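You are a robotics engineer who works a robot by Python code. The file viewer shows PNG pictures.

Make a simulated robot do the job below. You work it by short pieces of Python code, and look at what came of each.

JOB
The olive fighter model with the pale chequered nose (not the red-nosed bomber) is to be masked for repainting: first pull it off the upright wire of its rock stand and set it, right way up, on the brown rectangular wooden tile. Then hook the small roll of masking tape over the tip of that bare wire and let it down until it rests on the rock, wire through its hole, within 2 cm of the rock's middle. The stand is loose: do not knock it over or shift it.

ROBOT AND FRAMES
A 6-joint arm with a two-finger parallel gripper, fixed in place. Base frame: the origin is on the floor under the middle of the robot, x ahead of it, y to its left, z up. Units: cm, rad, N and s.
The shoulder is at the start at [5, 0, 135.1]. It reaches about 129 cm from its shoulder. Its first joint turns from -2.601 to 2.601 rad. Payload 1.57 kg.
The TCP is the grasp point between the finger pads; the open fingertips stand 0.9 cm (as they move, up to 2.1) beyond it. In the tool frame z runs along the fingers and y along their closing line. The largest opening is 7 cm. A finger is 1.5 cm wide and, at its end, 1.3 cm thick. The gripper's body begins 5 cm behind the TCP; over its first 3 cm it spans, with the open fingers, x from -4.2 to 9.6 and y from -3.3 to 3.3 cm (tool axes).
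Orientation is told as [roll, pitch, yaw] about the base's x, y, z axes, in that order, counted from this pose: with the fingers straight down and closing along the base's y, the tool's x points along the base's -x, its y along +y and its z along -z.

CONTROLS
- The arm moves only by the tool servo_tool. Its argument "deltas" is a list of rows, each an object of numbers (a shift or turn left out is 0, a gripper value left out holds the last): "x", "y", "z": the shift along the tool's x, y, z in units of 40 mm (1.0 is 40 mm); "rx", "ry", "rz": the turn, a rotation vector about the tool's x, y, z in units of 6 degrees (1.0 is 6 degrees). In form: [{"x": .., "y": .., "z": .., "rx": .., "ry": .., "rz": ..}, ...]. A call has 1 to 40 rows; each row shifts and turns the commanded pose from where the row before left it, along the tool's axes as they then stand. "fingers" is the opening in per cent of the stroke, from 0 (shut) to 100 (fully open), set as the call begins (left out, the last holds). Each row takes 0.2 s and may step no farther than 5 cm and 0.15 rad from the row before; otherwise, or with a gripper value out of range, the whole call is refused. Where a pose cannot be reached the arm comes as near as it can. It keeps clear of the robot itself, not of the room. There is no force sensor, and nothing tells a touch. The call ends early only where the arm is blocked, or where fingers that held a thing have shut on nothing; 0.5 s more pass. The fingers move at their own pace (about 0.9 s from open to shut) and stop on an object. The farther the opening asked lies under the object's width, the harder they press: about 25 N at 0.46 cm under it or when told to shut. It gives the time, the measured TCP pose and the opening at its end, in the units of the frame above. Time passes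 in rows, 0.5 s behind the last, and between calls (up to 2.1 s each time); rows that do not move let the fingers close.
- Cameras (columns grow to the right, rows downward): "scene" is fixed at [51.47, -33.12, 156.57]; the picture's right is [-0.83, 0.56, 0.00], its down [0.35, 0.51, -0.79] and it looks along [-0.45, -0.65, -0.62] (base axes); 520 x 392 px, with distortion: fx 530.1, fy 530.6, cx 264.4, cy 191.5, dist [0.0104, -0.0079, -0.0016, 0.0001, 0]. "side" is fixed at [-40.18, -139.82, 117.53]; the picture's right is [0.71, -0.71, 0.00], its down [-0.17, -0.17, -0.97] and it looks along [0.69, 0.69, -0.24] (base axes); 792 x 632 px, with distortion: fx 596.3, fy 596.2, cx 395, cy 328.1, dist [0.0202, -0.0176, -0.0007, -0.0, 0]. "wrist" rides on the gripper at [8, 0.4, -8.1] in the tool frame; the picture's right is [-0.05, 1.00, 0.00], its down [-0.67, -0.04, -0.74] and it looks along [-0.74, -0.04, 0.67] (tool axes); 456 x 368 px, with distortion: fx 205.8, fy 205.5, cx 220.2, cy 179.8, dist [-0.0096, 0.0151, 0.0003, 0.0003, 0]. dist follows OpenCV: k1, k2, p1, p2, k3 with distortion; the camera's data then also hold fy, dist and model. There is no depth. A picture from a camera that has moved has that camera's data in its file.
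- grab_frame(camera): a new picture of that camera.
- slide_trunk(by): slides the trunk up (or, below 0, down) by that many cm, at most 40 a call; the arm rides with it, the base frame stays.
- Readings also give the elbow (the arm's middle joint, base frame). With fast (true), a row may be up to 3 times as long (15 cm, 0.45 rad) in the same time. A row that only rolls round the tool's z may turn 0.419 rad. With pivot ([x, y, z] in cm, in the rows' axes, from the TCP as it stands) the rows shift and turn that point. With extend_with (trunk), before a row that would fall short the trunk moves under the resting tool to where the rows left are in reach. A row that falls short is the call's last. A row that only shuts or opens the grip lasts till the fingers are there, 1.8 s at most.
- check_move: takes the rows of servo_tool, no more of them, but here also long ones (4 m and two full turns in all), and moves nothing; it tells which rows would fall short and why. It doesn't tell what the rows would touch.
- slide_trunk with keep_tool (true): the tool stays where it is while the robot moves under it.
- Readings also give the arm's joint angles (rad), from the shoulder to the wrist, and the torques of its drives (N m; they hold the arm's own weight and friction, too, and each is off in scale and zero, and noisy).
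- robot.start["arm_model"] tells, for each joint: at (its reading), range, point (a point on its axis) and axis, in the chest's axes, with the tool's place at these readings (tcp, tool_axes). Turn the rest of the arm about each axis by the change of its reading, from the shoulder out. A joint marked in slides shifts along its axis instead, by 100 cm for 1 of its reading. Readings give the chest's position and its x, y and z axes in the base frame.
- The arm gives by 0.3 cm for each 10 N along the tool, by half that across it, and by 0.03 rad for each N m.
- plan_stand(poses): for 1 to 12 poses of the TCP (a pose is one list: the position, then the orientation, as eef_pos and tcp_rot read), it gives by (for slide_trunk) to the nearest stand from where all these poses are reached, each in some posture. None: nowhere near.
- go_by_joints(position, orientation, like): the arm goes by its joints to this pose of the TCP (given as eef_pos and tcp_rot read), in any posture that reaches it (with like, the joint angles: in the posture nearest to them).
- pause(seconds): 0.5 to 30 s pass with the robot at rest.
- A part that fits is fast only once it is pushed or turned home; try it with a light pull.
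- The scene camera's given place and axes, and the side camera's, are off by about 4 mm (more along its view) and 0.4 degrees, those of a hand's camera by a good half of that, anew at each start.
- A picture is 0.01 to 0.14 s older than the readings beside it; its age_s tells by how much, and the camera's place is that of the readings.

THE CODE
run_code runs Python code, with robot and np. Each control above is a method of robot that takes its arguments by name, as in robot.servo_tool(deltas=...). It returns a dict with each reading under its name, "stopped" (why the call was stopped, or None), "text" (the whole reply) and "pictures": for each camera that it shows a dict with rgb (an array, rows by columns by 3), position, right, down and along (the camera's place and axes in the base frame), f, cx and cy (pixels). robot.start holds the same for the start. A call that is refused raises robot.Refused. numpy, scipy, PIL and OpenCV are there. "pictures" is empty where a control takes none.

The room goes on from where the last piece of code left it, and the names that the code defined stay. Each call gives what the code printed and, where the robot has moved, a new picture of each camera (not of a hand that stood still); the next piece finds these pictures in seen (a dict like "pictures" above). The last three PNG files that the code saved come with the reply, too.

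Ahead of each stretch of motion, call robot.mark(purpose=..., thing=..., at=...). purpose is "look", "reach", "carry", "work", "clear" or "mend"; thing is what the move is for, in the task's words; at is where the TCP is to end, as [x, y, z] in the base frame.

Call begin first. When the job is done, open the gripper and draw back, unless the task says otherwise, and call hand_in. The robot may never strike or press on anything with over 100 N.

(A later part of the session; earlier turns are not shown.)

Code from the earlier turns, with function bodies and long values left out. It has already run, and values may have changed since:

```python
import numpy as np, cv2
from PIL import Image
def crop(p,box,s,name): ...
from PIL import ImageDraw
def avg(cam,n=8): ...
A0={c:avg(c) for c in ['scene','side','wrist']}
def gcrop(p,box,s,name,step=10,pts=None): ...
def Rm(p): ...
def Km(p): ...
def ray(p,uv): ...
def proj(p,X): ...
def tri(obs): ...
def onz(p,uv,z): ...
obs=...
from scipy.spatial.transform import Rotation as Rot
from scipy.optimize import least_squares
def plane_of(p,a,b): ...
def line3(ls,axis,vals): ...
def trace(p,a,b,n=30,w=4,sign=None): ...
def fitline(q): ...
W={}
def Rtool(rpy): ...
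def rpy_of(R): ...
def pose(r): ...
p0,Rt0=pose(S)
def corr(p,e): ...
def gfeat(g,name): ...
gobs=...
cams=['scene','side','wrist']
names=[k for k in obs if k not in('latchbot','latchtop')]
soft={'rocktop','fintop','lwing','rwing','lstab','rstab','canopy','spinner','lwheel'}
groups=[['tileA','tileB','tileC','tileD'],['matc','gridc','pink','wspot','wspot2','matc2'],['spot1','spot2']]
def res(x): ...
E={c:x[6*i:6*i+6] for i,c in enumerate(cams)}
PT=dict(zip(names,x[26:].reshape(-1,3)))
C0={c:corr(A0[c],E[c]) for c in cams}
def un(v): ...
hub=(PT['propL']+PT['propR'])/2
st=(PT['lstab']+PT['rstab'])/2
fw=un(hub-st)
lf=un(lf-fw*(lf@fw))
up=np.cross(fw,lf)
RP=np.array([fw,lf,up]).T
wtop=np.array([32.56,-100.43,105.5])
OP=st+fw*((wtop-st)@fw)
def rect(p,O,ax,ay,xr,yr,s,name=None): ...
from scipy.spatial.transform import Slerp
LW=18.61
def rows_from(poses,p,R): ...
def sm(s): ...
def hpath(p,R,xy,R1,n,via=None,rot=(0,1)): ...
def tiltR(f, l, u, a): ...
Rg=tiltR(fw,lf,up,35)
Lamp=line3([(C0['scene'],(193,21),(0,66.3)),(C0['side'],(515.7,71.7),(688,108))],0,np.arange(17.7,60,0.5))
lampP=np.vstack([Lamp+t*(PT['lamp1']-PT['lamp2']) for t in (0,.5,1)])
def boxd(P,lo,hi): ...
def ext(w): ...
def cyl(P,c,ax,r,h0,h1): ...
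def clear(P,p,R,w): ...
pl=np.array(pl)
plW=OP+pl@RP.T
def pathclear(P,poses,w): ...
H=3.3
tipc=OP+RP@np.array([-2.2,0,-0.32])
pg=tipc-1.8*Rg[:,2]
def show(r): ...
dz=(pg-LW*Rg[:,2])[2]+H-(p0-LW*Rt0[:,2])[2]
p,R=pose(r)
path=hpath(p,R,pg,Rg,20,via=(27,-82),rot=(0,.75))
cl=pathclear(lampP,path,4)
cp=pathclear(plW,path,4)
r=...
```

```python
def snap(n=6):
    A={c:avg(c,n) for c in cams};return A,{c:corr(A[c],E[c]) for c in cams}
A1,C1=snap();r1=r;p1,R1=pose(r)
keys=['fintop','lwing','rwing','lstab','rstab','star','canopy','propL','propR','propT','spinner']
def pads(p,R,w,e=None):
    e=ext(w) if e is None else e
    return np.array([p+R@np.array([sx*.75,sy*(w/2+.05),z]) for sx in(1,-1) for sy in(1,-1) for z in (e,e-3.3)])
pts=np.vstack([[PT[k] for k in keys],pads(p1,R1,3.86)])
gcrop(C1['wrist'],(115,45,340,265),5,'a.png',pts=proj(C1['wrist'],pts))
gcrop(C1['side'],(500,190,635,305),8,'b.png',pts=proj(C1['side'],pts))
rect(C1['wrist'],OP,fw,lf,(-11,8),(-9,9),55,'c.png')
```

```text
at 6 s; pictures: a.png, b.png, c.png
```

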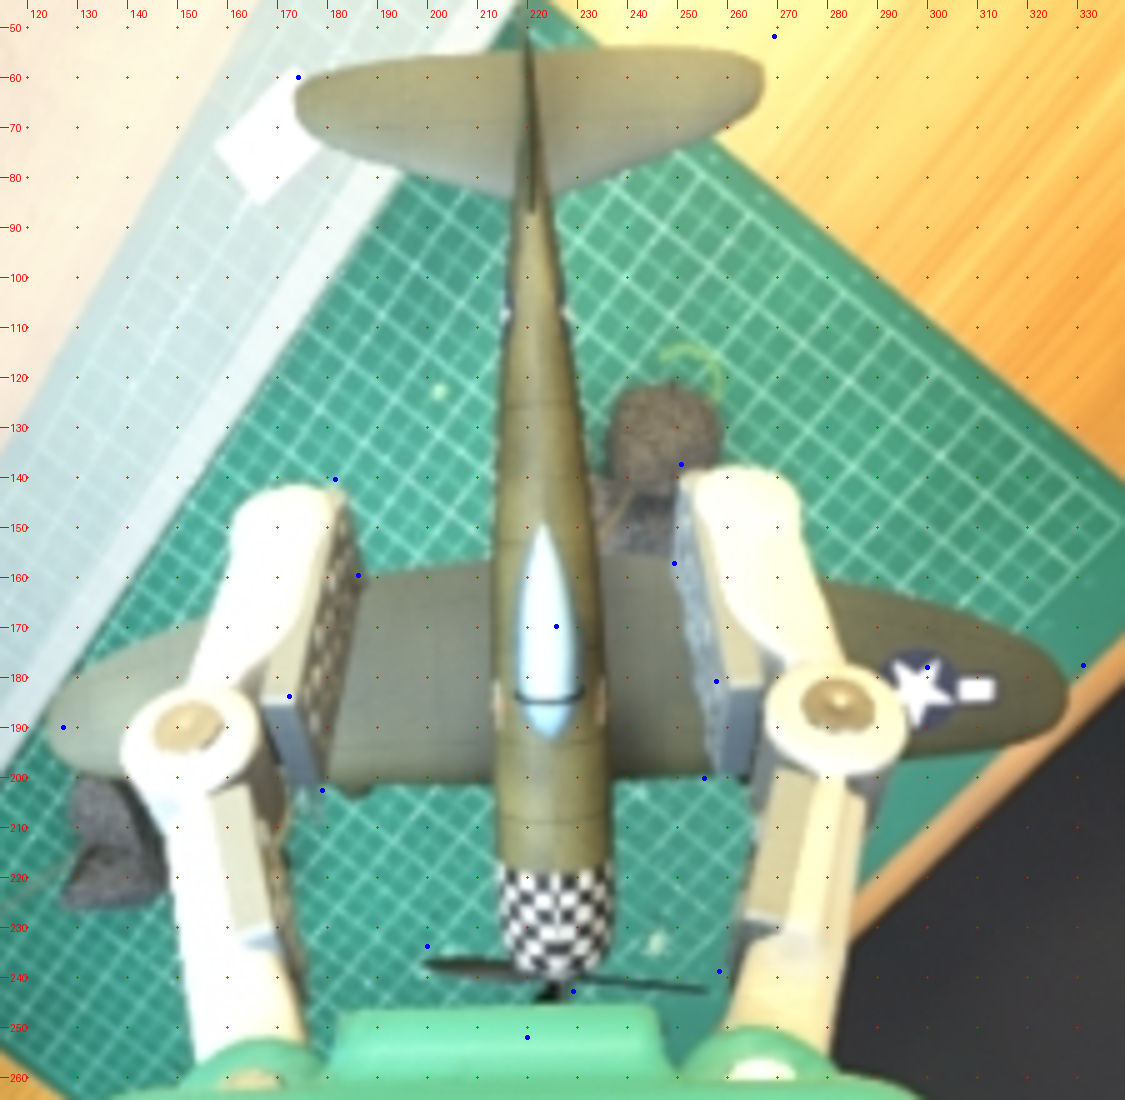

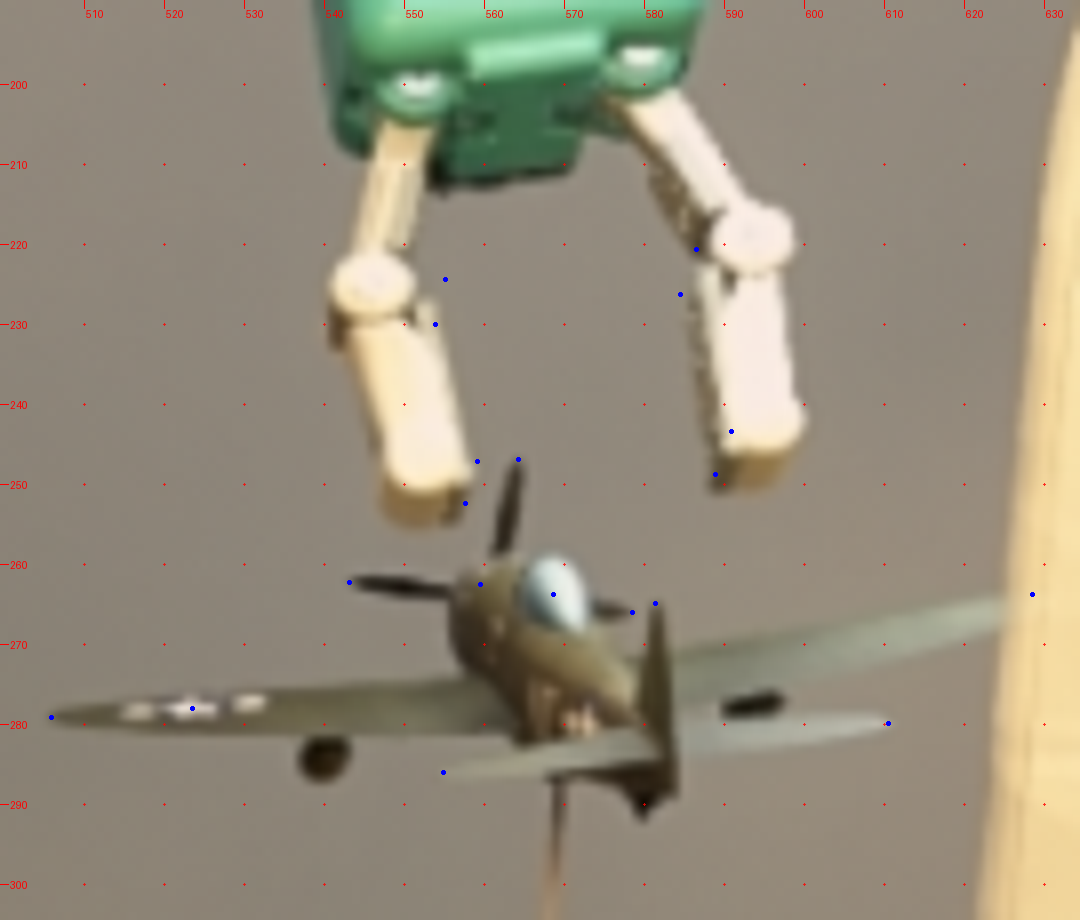

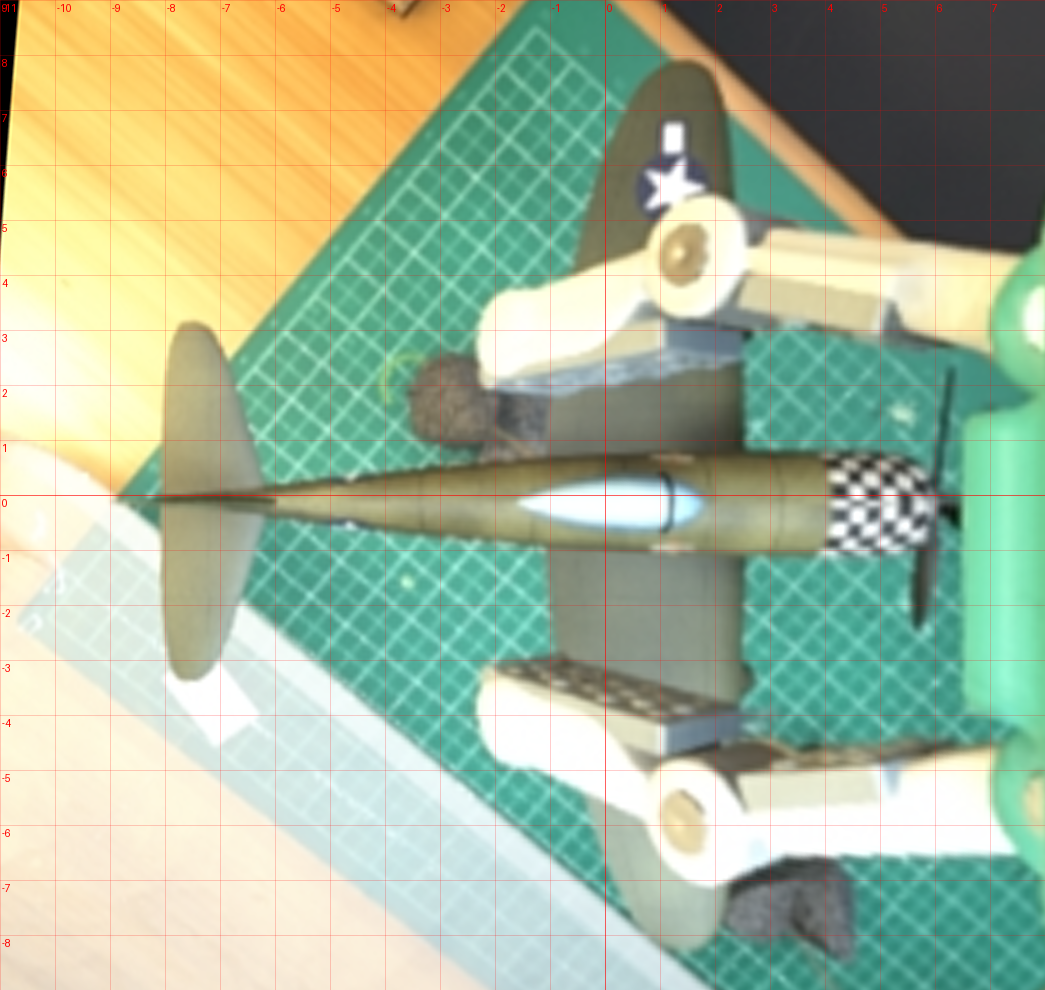

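```python
ks=['tileA','tileB','tileC','tileD','tapetop','matc','gridc','wspot','wspot2','matc2','label']
print(dict(zip(ks,proj(C1['wrist'],[PT[k] for k in ks]).round(1).tolist())))
gcrop(C1['wrist'],(320,0,456,170),7,'a.png')
gcrop(C1['wrist'],(145,0,240,130),8,'b.png')
gcrop(C1['side'],(505,80,615,200),8,'c.png',pts=proj(C1['side'],[p1-LW*R1[:,2],C1['wrist']['position']]))
```

```text
{'tileA': [348.3, 114.0], 'tileB': [383.3, 142.5], 'tileC': [442.0, 87.6], 'tileD': [402.5, 56.0], 'tapetop': [404.4, -5.2], 'matc': [358.3, 154.1], 'gridc': [340.9, 148.2], 'wspot': [203.8, 121.2], 'wspot2': [251.0, 180.1], 'matc2': [186.8, 9.5], 'label': [171.4, 70.1]}
at 6 s; pictures: a.png, b.png, c.png
```

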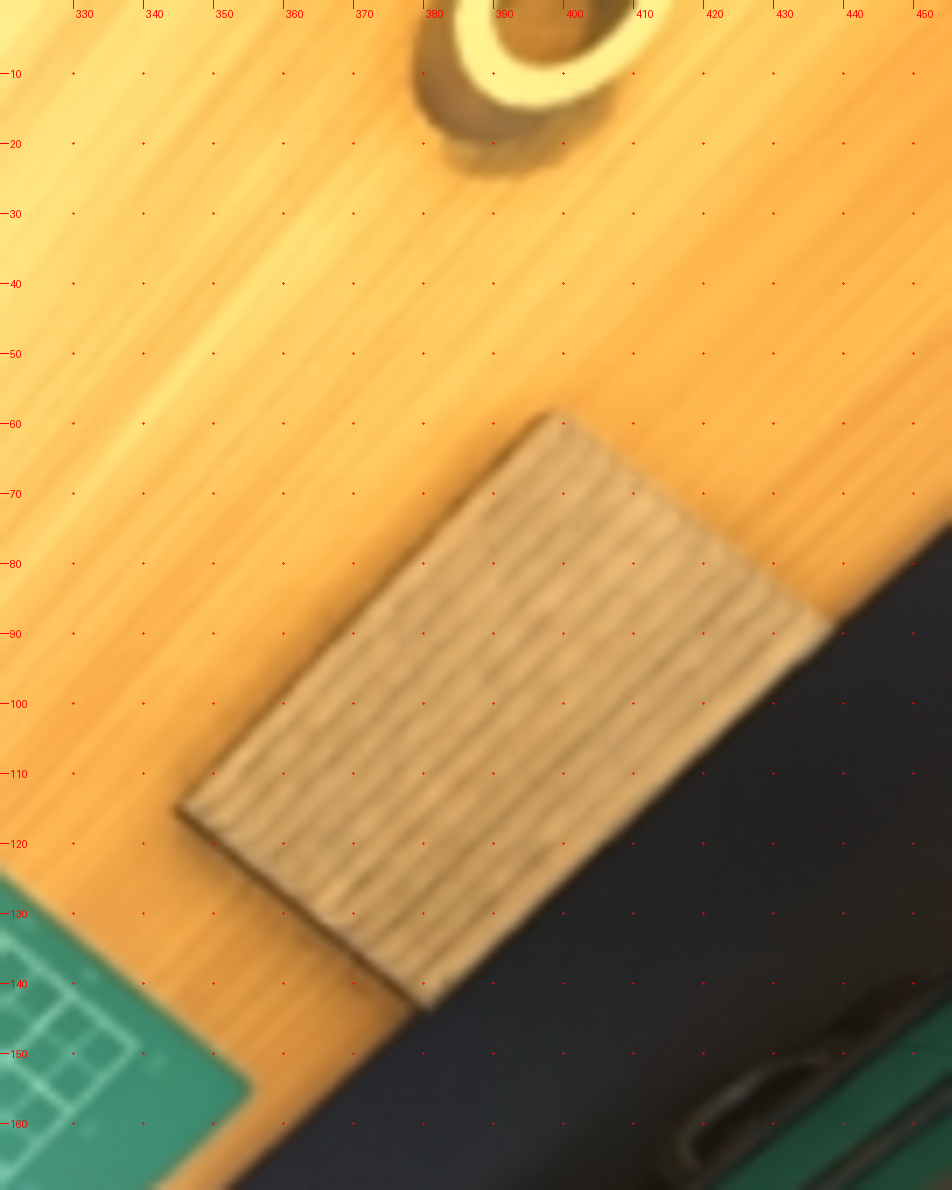

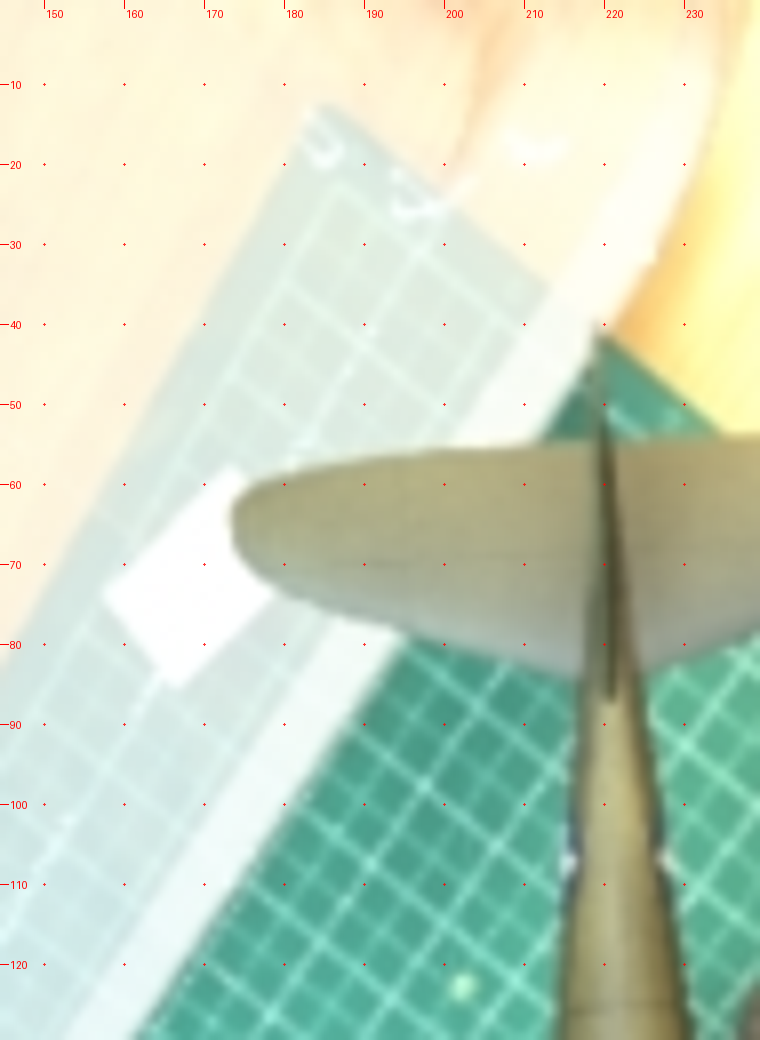

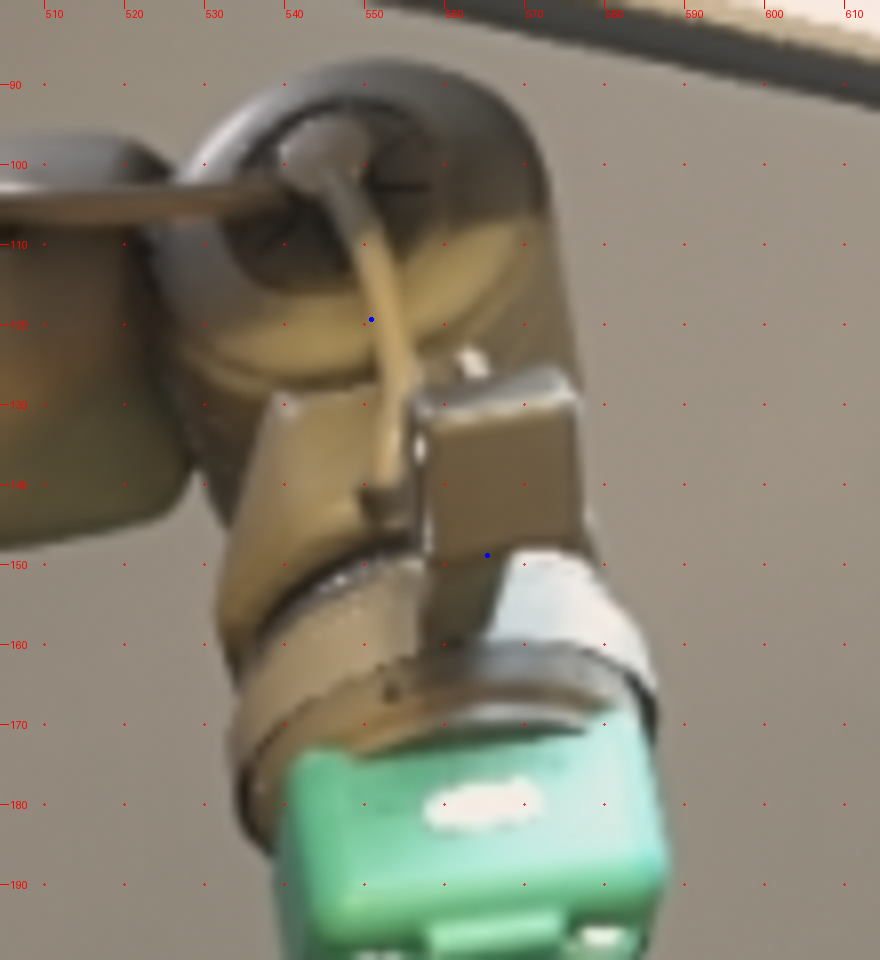

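```python
w1={'tileA':(345.7,115),'tileB':(380.8,143.7),'tileC':(439,89.2),'tileD':(399.3,57.8),'matc':(356.2,155),'gridc':(339,149.1),'wspot':(202.3,122.7),'matc2':(184.7,11.4),'label':(169.9,71.5),
'star':(297.9,182.5),'propL':(256,242.6),'propR':(198.5,237.3),'lstab':(267.5,60.5),'rstab':(173.3,64.5),'lwing':(328.3,184),'rwing':(124,191),'fstar':(227.8,107.1)}
# snapshots: tool pose, width, wrist obs of world points, gripper obs
SN=[dict(p=p0,R=Rt0,w=6.96,wo={k:obs[k]['wrist'] for k in names if 'wrist' in obs[k]},g=gobs),
    dict(p=p1,R=R1,w=3.86,wo=w1,g=[('wrist',('kn',1,-1),(152,190.3)),('wrist',('kn',1,1),(282,186)),('side',('kn',1,1),(546,224.8)),('side',('kn',1,-1),(593.6,219.2)),
      ('wrist',('top',1,-1),(172.5,185)),('wrist',('top',1,1),(260.3,182)),('wrist',('tip',1,1),(250,139.3)),('wrist',('tip',1,-1),(183,142.7)),('wrist',('top',-1,1),(258.5,199.5)),('wrist',('top',-1,-1),(178.7,202.5)),
      ('side',('tip',1,1),(558.4,249.6)),('side',('tip',-1,1),(556.8,254.7)),('side',('tip',1,-1),(589.7,246.2)),('side',('tip',-1,-1),(588,251.3))])]
camT=Rt0.T@(A0['wrist']['position']-p0);camR=Rm(A0['wrist'])@Rt0
print(camT,R1.T@(A1['wrist']['position']-p1));print((Rm(A1['wrist'])@R1).round(4))
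def wcam(p,R,e=None):
    q=dict(A0['wrist']);q['position']=p+R@camT;q['right'],q['down'],q['along']=camR@R.T
    return corr(q,E['wrist'] if e is None else e)
def BA(verbose=True):
    global E,PT,G,TP
    nS=len(SN);o=26+8*nS
    def unpack(x):
        E={c:x[6*i:6*i+6] for i,c in enumerate(cams)};T=[]
        for i,s in enumerate(SN):
            e=x[26+8*i:34+8*i];T.append((s['p']+e[:3],Rot.from_rotvec(e[3:6]).as_matrix()@s['R'],e))
        return E,x[18:26],T,x[o:].reshape(-1,3)
    def res(x,dbg=False):
        E,g,T,X=unpack(x);C={c:corr(A0[c],E[c]) for c in cams[:2]};r=[]
        for c in cams:
            s=0.55 if c=='wrist' else 1
            r+=list(E[c][:3]/(s*np.array([.3,.3,.5])))+list(E[c][3:]/(s*0.005))
        def add(cam,d,tag):
            if not d: return
            ks=list(d);e=proj(cam,X[[names.index(k) for k in ks]])-np.array([d[k] for k in ks])
            if dbg: print(tag,{k:v for k,v in zip(ks,e.round(1).tolist()) if max(map(abs,v))>0.7})
            r.extend((e/np.array([[1.5 if k in soft else .45] for k in ks])).ravel())
        for c in C: add(C[c],{k:obs[k][c] for k in names if c in obs[k]},c)
        for i,(s,(p,R,e)) in enumerate(zip(SN,T)):
            r+=list(e[:3]/0.12)+list(e[3:6]/0.003)+[e[6]/(0.001 if i==0 else .2),e[7]/(0.001 if i==0 else .05)]
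            CC=dict(C,wrist=wcam(p,R,E['wrist']));add(CC['wrist'],s['wo'],'w%d'%i)
            for c,n,uv in s['g']:
                f=gfeat(g,n)
                if n[0]!='hub': f=f+[0,n[2]*((s['w']-6.96)/2+e[7]),ext(s['w'])-ext(6.96)+e[6]]
                d=proj(CC[c],p+R@f)[0]-uv;r+=list(d/0.8)
                if dbg and abs(d).max()>1.2:print(i,c,n,d.round(1))
        for G_ in groups:
            z=np.array([X[names.index(k)][2] for k in G_]);r+=list((z-z.mean())/0.02)
        r.append((g[1]-3.49)/0.05)
        return np.array(r)
    x0=np.r_[np.concatenate([E[c] for c in cams]),[.74,3.55,.65,-2.65,.8,4.58,-3.03,3.95],np.zeros(8*nS),np.ravel([PT[k] for k in names])]
    x=least_squares(res,x0,loss='soft_l1',x_scale='jac').x
    E,G,TP,X=unpack(x);PT=dict(zip(names,X));print('rms',np.sqrt(np.mean(res(x,verbose)**2)))
    for c in cams: print(c,E[c][:3].round(2),np.degrees(E[c][3:]).round(2))
    print('g',G.round(2))
    for t in TP: print(t[2][:3].round(2),np.degrees(t[2][3:6]).round(2),t[2][6:].round(2))
BA()
for k in names: print(k,PT[k].round(2))
C0={c:corr(A0[c],E[c]) for c in cams};C0['wrist']=dict(wcam(*TP[0][:2]),rgb=A0['wrist']['rgb'])
C1={c:corr(A1[c],E[c]) for c in cams};C1['wrist']=dict(wcam(*TP[1][:2]),rgb=A1['wrist']['rgb'])
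WL=line3([(C0[c],)+W[c] for c in cams],2,[81,105.5]);print(WL)
hub=(PT['propL']+PT['propR'])/2; st=(PT['lstab']+PT['rstab'])/2
fw=un(hub-st);lf=un(2*un(PT['lwing']-PT['rwing'])+un(PT['lstab']-PT['rstab']));lf=un(lf-fw*(lf@fw));up=np.cross(fw,lf)
RP=np.array([fw,lf,up]).T;OP=st+fw*((WL[1]-st)@fw);print('OP',OP,RP.T)
for k in ['fintop','lwing','rwing','lstab','rstab','star','fstar','canopy','propL','propR','propT','spinner','lwheel']: print(k,(RP.T@(PT[k]-OP)).round(2))
pt,Rt=TP[1][:2]
print('tip in plane frame after -3.4:',RP.T@(pt+1.8*Rt[:,2]-[0,0,3.4]-OP),(RP.T@Rt).round(3))
rect(C1['wrist'],OP,fw,lf,(-9,7),(-4,4),70,'c.png')
```

```text
[ 8.03334989  0.46615563 -8.1056208 ] [ 7.81402075  0.51105097 -8.04570112]
[[-0.0523  0.9985  0.0018]
 [-0.6679 -0.0337 -0.7435]
 [-0.7424 -0.0402  0.6687]]
scene {'rocktop': [1.0, 1.6]}
side {'rocktop': [1.0, -1.0]}
w0 {'rocktop': [-0.6, -0.9], 'rwing': [-0.9, -0.7], 'lstab': [1.6, -0.2]}
0 wrist ('tip', 1, 1) [1.5 0.1]
0 wrist ('tip', -1, 1) [ 2.1 -0.9]
w1 {'lstab': [-0.5, -0.8]}
1 wrist ('top', 1, -1) [ 1.2 -0.1]
1 wrist ('tip', 1, 1) [ 2.3 -0.1]
1 wrist ('top', -1, 1) [-1.3  0.4]
rms 0.5470350279694763
scene [-0.08  0.23  0.17] [-0.08  0.13 -0.  ]
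side [ 0.03 -0.15 -0.09] [ 0.21  0.02 -0.16]
wrist [ 0.12 -0.09 -0.04] [ 0.02 -0.01 -0.05]
g [ 0.72  3.6   0.73 -2.58  0.83  4.56 -2.97  4.06]
[ 0.04 -0.    0.07] [-0.18 -0.05  0.01] [-0.  0.]
[-0.07  0.01 -0.06] [ 0.13 -0.01  0.02] [0.12 0.01]
tileA [ 15.95 -87.72  76.06]
tileB [ 15.87 -78.75  76.07]
tileC [  3.84 -78.9   76.07]
tileD [  4.   -87.9   76.06]
tapetop [ -1.25 -94.89  76.93]
matc [ 20.08 -80.19  75.31]
gridc [ 21.29 -83.64  75.32]
spot1 [ -5.09 -93.24  75.15]
spot2 [ -5.13 -95.5   75.15]
pink [  37.34 -101.32   75.32]
wspot [  34.76 -109.81   75.32]
wspot2 [ 38.44 -93.27  75.32]
rocktop [  32.07 -100.82   80.63]
fintop [  25.91 -105.53  107.87]
lwing [ 28.18 -93.34 104.61]
rwing [  38.86 -105.84  106.56]
lstab [  24.42 -102.96  105.24]
rstab [  28.59 -107.96  106.  ]
star [ 29.58 -95.24 104.77]
fstar [  28.47 -103.15  105.51]
canopy [  32.3  -100.36  106.91]
propL [ 35.27 -94.77 106.31]
propR [ 38.5  -98.53 105.79]
propT [ 36.94 -96.96 108.53]
spinner [ 37.22 -96.25 106.19]
lwheel [ 32.26 -96.2  103.79]
lamp1 [ 18.13 -98.98 130.48]
lamp2 [  18.04 -100.34  129.03]
matc2 [  19.96 -125.05   75.31]
label [  30.6  -121.33   76.02]
[[  32.26418489 -100.47211682   81.        ]
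 [  32.73564214 -100.49871197  105.5       ]]
OP [  32.56475801 -100.31564664  105.8706812 ] [[ 0.76201183  0.64677846  0.0318684 ]
 [-0.63979866  0.7595609  -0.11715337]
 [-0.09997827  0.06888289  0.99260238]]
fintop [-8.38  0.07  2.29]
lwing [ 1.13  8.26 -0.33]
rwing [ 1.24 -8.3  -0.32]
lstab [-7.94  3.28  0.  ]
rstab [-7.97 -3.28 -0.  ]
star [ 0.97  5.9  -0.45]
fstar [-4.97  0.51 -0.14]
canopy [-0.19  0.02  1.05]
propL [5.66 2.43 0.55]
propR [ 5.68 -2.43 -0.55]
propT [ 5.59 -0.57  2.43]
spinner [6.19 0.07 0.13]
lwheel [ 2.36  3.56 -1.75]
tip in plane frame after -3.4: [-2.2908967   0.16444744 -0.36263416] [[-0.82  -0.004 -0.573]
 [-0.002  1.    -0.003]
 [ 0.573 -0.002 -0.82 ]]
at 6 s; pictures: c.png
```

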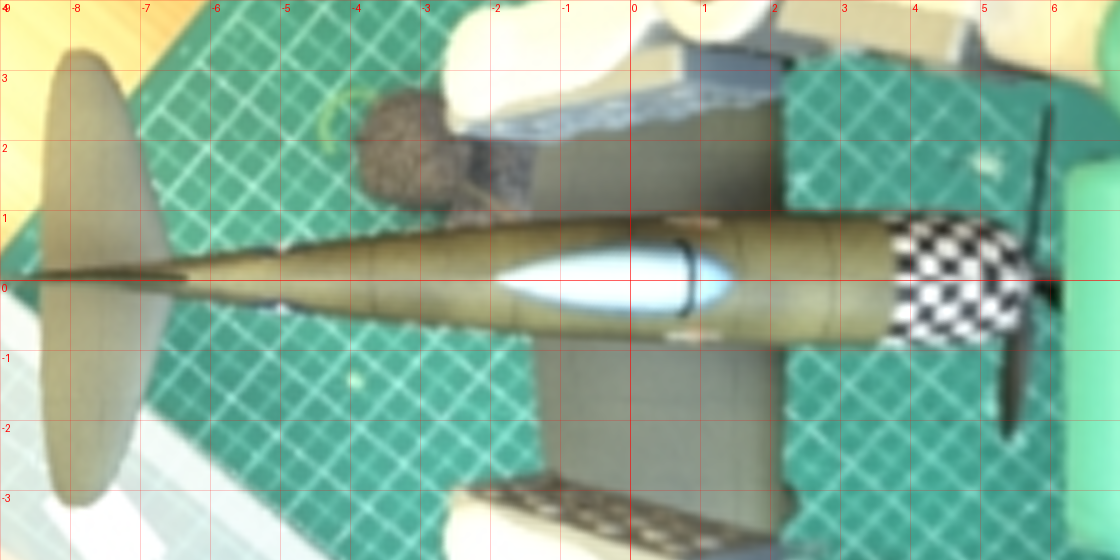

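```python
d=-0.12*lf+0.15*fw;d[2]=0
p,R=pose(r)
r=robot.servo_tool(deltas=rows_from([(p+d,R)],p,R));show(r)
r=robot.slide_trunk(by=-3.3);show(r)
def snap(n=6):
    A={c:avg(c,n) for c in cams};C={c:corr(A[c],E[c]) for c in cams};C['wrist']=dict(wcam(*pose(r)),rgb=A['wrist']['rgb']);return A,C
A2,C2=snap();p2,R2=pose(r)
pts=np.vstack([[PT[k] for k in keys],pads(p2,R2,3.86,1.72)])
gcrop(C2['wrist'],(80,0,370,275),4,'a.png',pts=proj(C2['wrist'],pts))
gcrop(C2['side'],(500,210,635,305),8,'b.png',pts=proj(C2['side'],pts))
rect(C2['wrist'],OP,fw,lf,(-9,7),(-4,4),70,'c.png')
print(RP.T@(p2+2*R2[:,2]-OP))
```

```text
{'t': 6.4, 'stopped': None, 'eef_pos': [31.72, -100.91, 110.23], 'tcp_rot': [-0.145, 0.577, 0.626], 'width': 3.86, 'joint angles': [1.227, 0.0, 0.253, 0.253, -0.524, -1.279, -1.817], 'joint torques': [0.1, -0.01, 0.2, 0.17, -1.02, 0.27, 0.04], 'chest position': [0.09, -0.01, 125.76]}
{'t': 7.4, 'stopped': None, 'eef_pos': [31.67, -100.91, 106.98], 'tcp_rot': [-0.145, 0.577, 0.626], 'width': 3.86, 'joint angles': [1.227, 0.0, 0.253, 0.253, -0.525, -1.278, -1.815], 'joint torques': [0.05, -0.02, 0.09, 0.08, -0.81, 0.32, -0.03], 'chest position': [-0.01, 0.04, 122.5]}
[-2.18194458 -0.02154939 -0.4858807 ]
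at 7 s; pictures: scene, wrist, side, a.png, b.png, c.png
```

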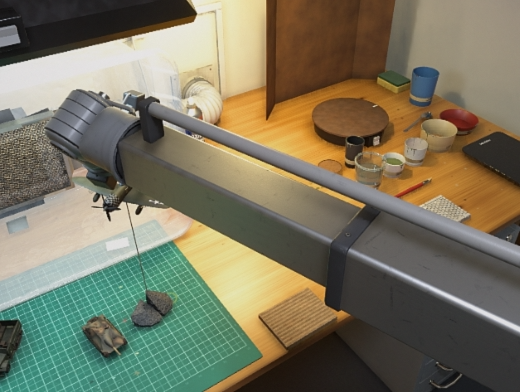

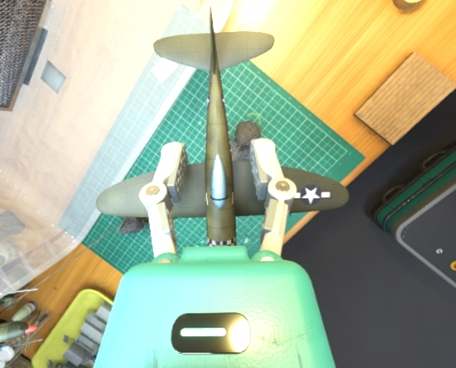

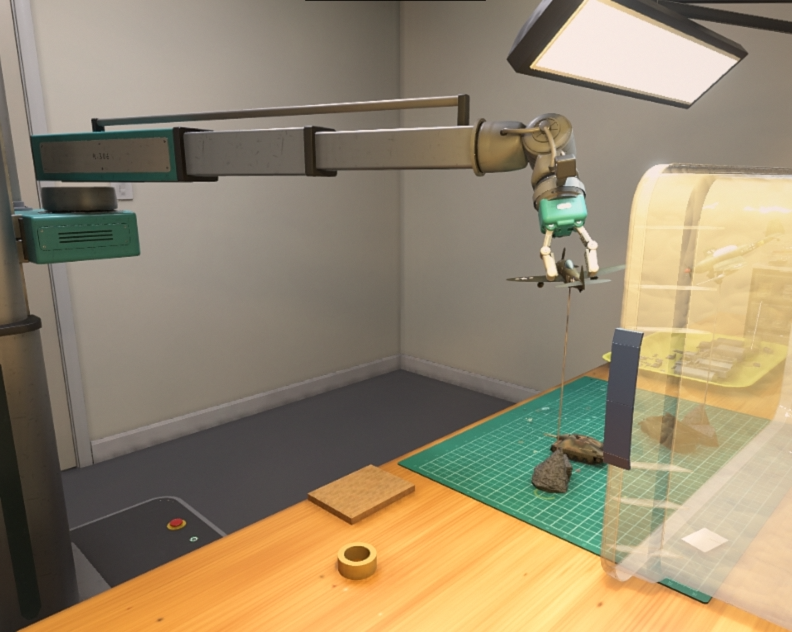

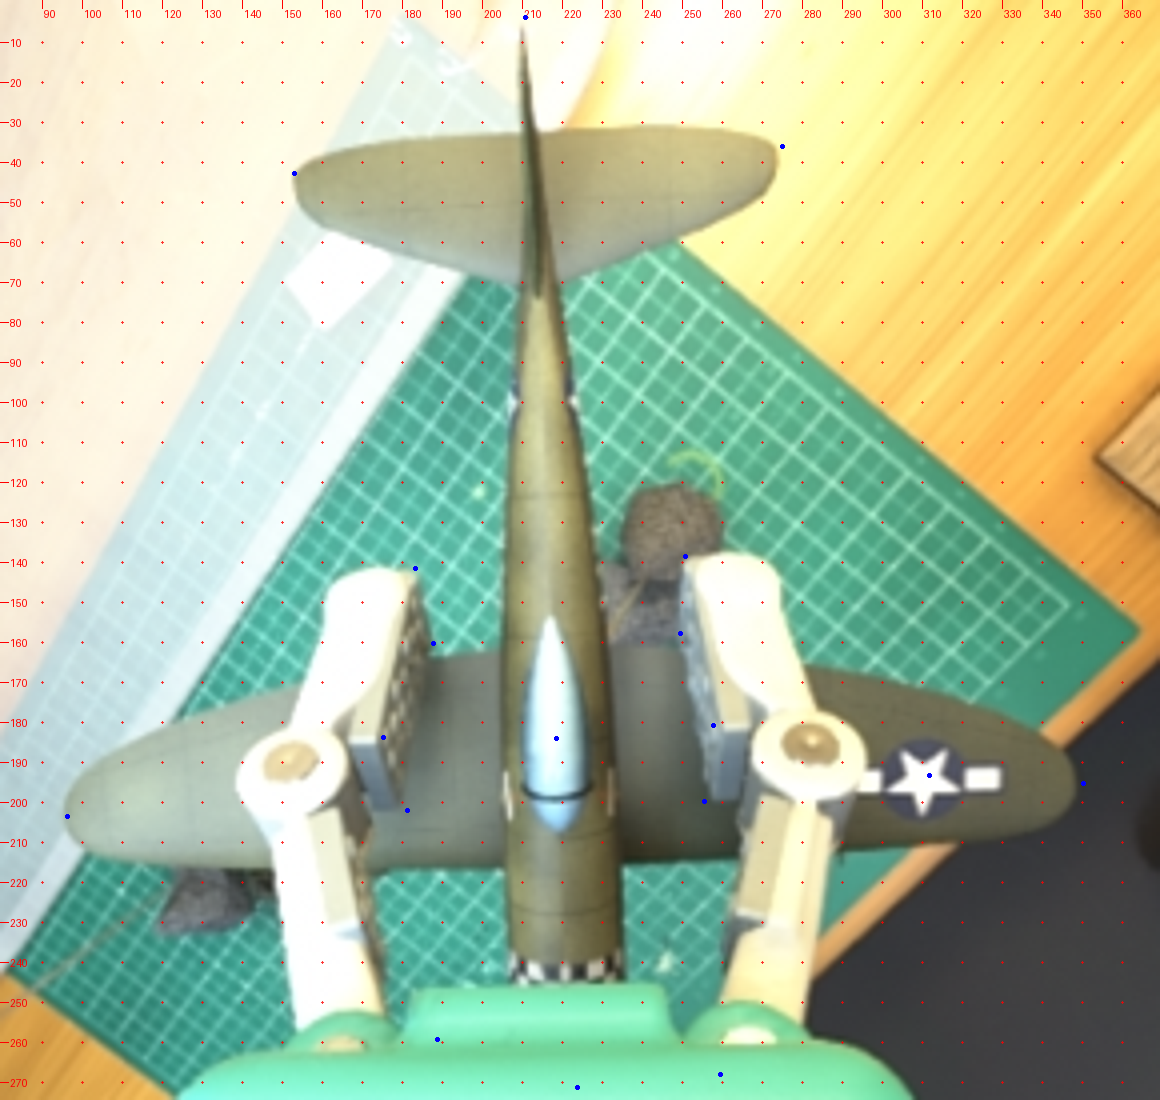

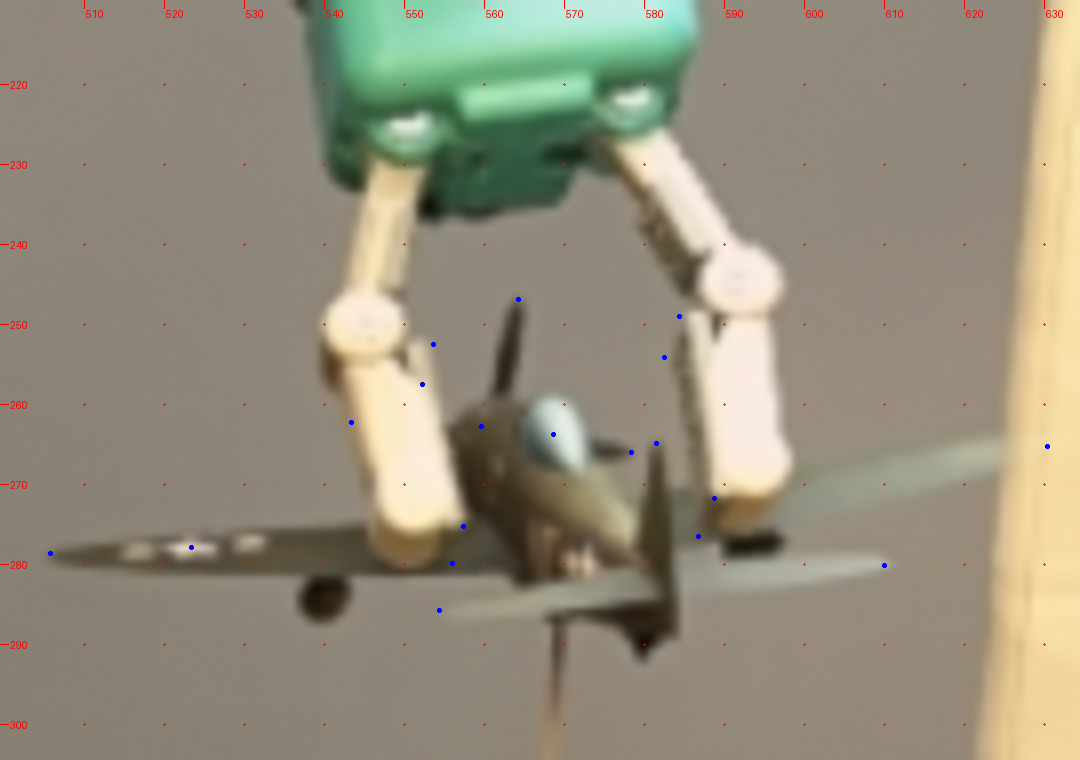

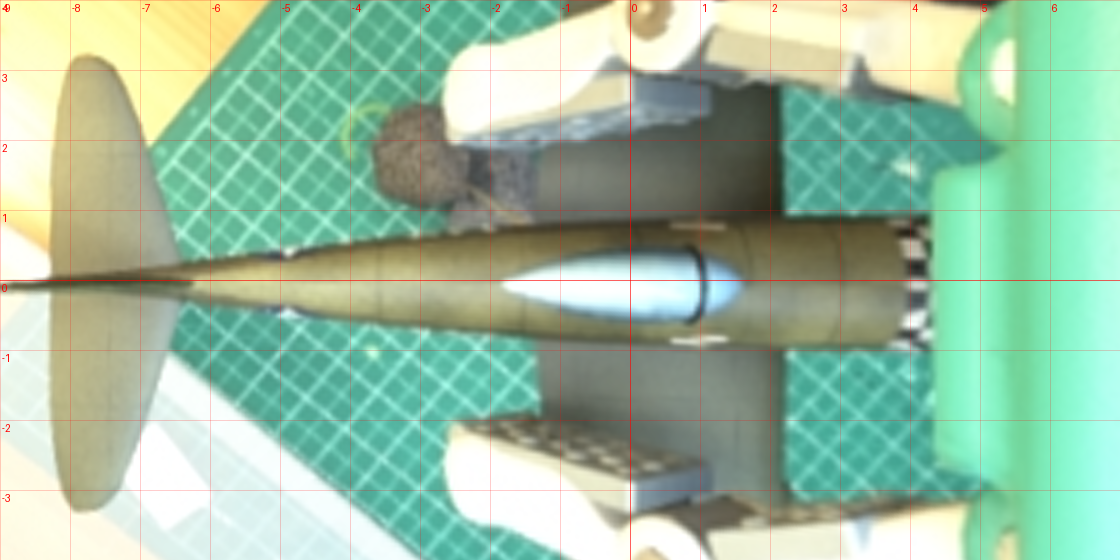

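```python
r=robot.servo_tool(deltas=[{}],fingers=18);show(r)
A3,C3=snap();p3,R3=pose(r)
pts=np.vstack([[PT[k] for k in keys],pads(p3,R3,r['width'],2.0)])
gcrop(C3['wrist'],(80,0,370,275),4,'a.png',pts=proj(C3['wrist'],pts))
gcrop(C3['side'],(500,210,635,305),8,'b.png',pts=proj(C3['side'],pts))
def rockcmp(C,name='c.png'):
    ims=[]
    for c,b in [('scene',(120,270,185,335)),('side',(520,435,585,500))]:
        a=A0[c]['rgb'][b[1]:b[3],b[0]:b[2]];n=C[c]['rgb'][b[1]:b[3],b[0]:b[2]]
        ims.append(np.hstack([a,n,np.clip(128+2*(n*(a.mean()/n.mean())-a),0,255).astype(np.uint8)]))
    Image.fromarray(np.vstack(ims)).resize((195*6,130*6),Image.BICUBIC).save(name)
rockcmp(C3)
```

```text
{'t': 8.6, 'stopped': None, 'eef_pos': [31.68, -100.92, 106.97], 'tcp_rot': [-0.145, 0.577, 0.626], 'width': 1.66, 'joint angles': [1.227, 0.0, 0.253, 0.253, -0.525, -1.279, -1.817], 'joint torques': [0.1, -0.03, -0.11, -0.09, -0.85, 0.32, 0.01], 'chest position': [-0.01, 0.03, 122.51]}
at 9 s; pictures: scene, wrist, side, a.png, b.png, c.png
```

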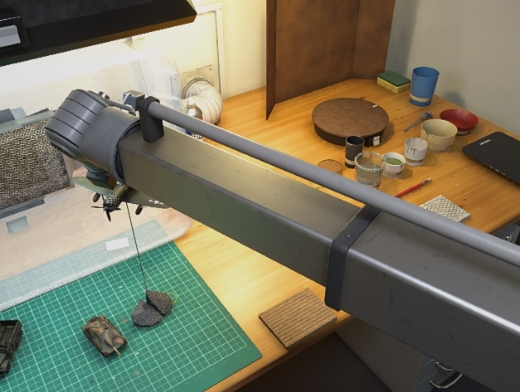

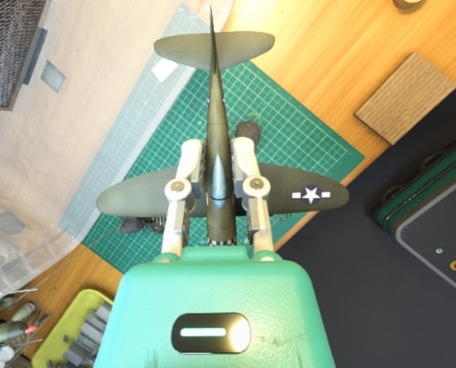

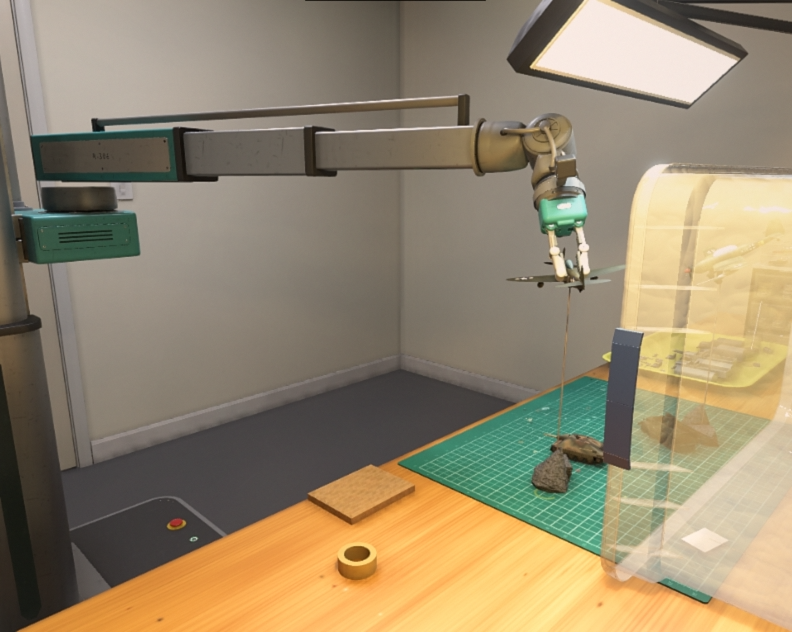

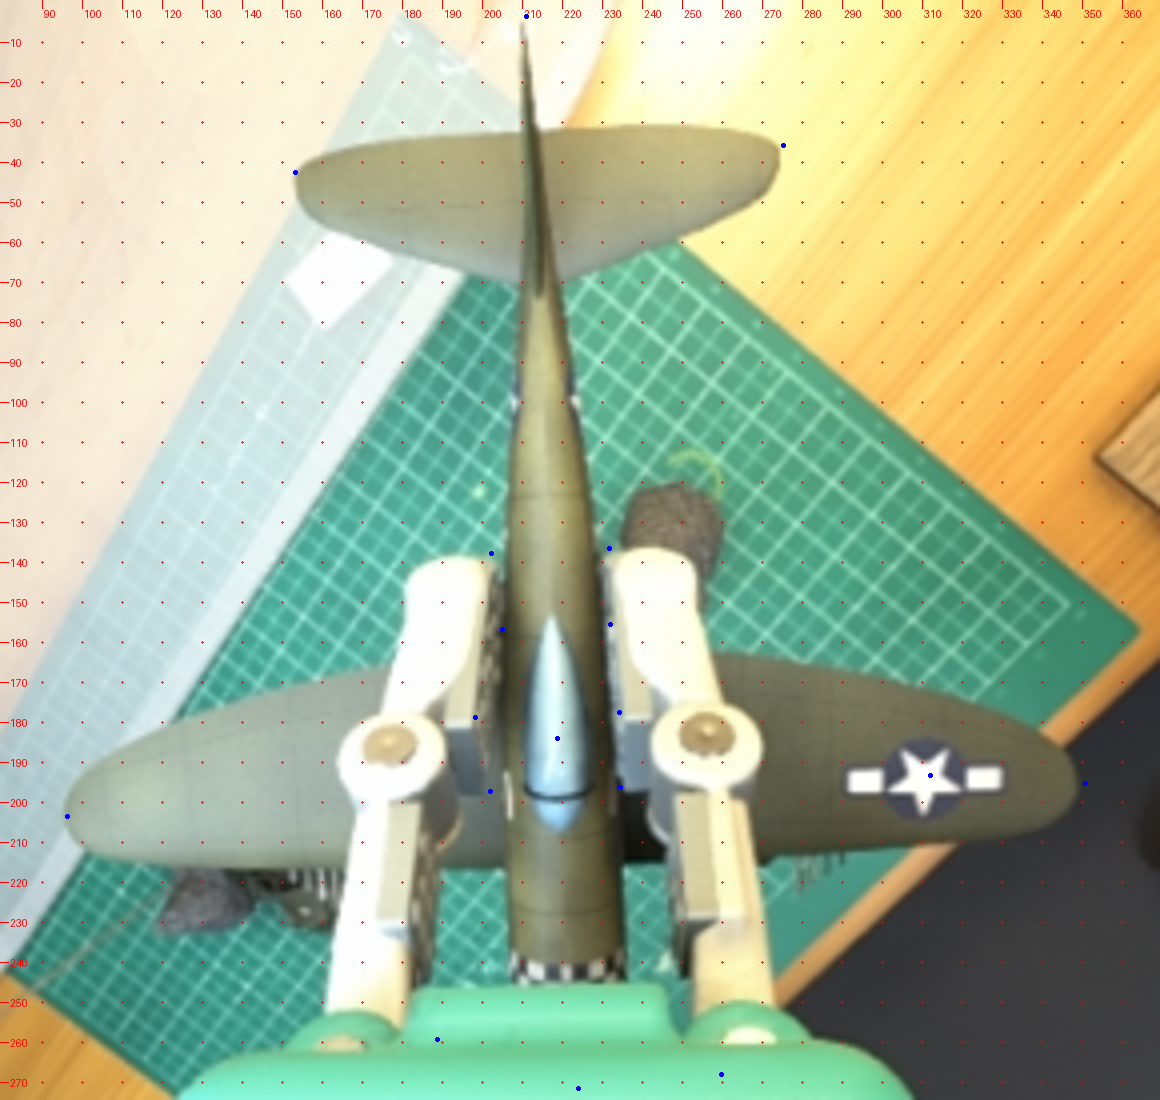

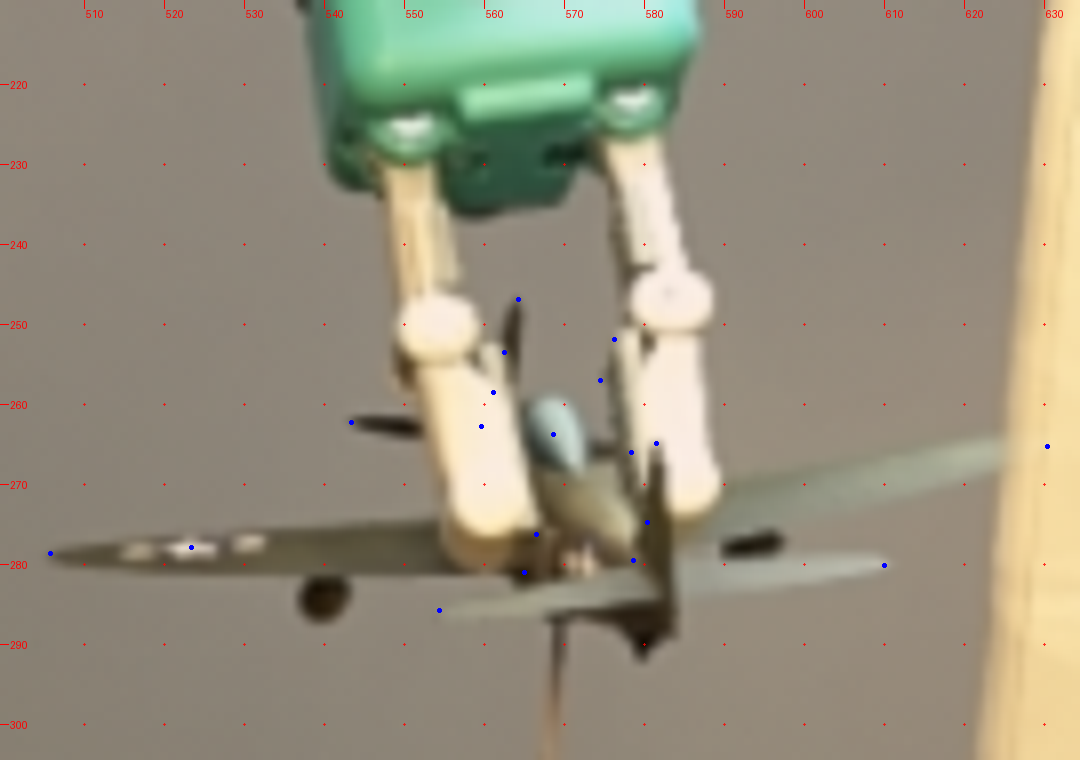

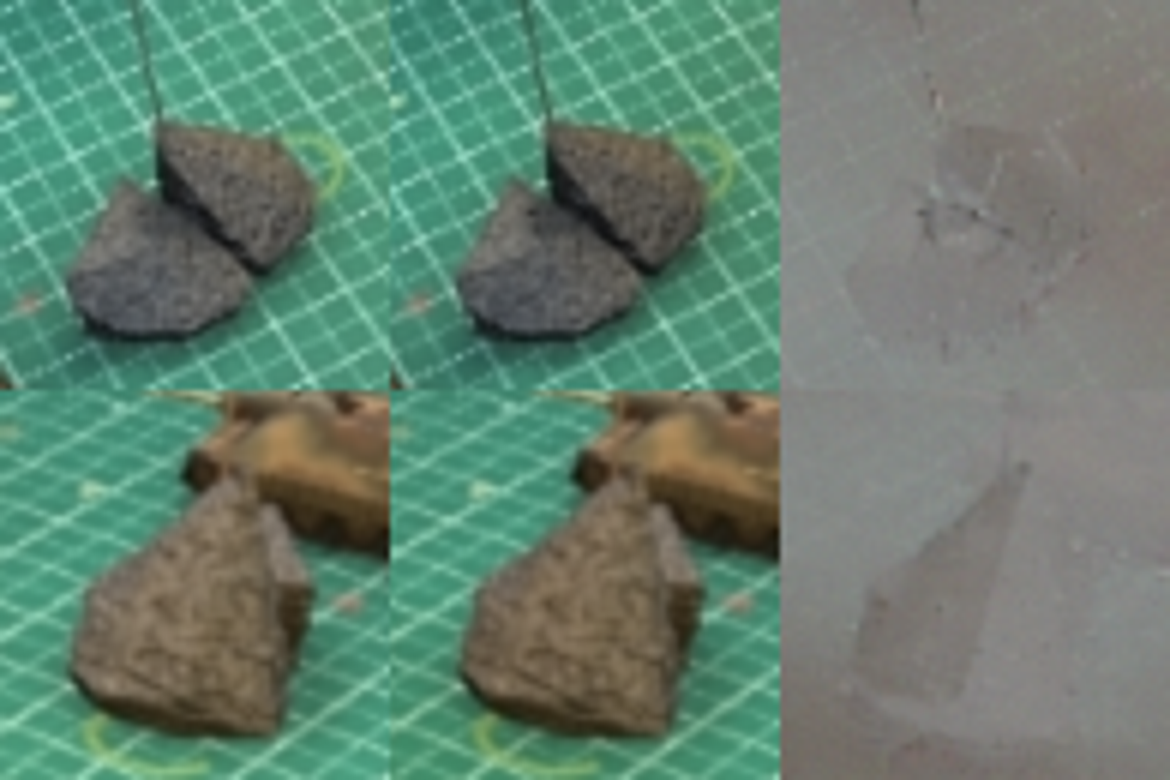

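```python
pG=(p2+p3)/2+RP@np.array([-0.05,0.04,0]);RG=R3
PinT=(RG.T@(OP-pG),RG.T@RP)
robot.mark(purpose='work',thing='olive fighter model, pull it off the wire',at=[float(v) for v in p3+[0,0,3.3]])
r=robot.slide_trunk(by=0.8);show(r)
A4,C4=snap()
gcrop(C4['side'],(500,210,635,305),8,'b.png',pts=proj(C4['side'],[PT[k]+[0,0,.8] for k in keys]))
rockcmp(C4)
```

```text
{'t': 9.4, 'stopped': None, 'eef_pos': [31.6, -100.97, 107.74], 'tcp_rot': [-0.142, 0.577, 0.626], 'width': 1.66, 'joint angles': [1.227, 0.0, 0.253, 0.253, -0.525, -1.278, -1.817], 'joint torques': [0.07, -0.03, -0.04, 0.02, -1.22, 0.44, 0.01], 'chest position': [0.01, 0.01, 123.31]}
at 9 s; pictures: scene, wrist, side, b.png, c.png
```

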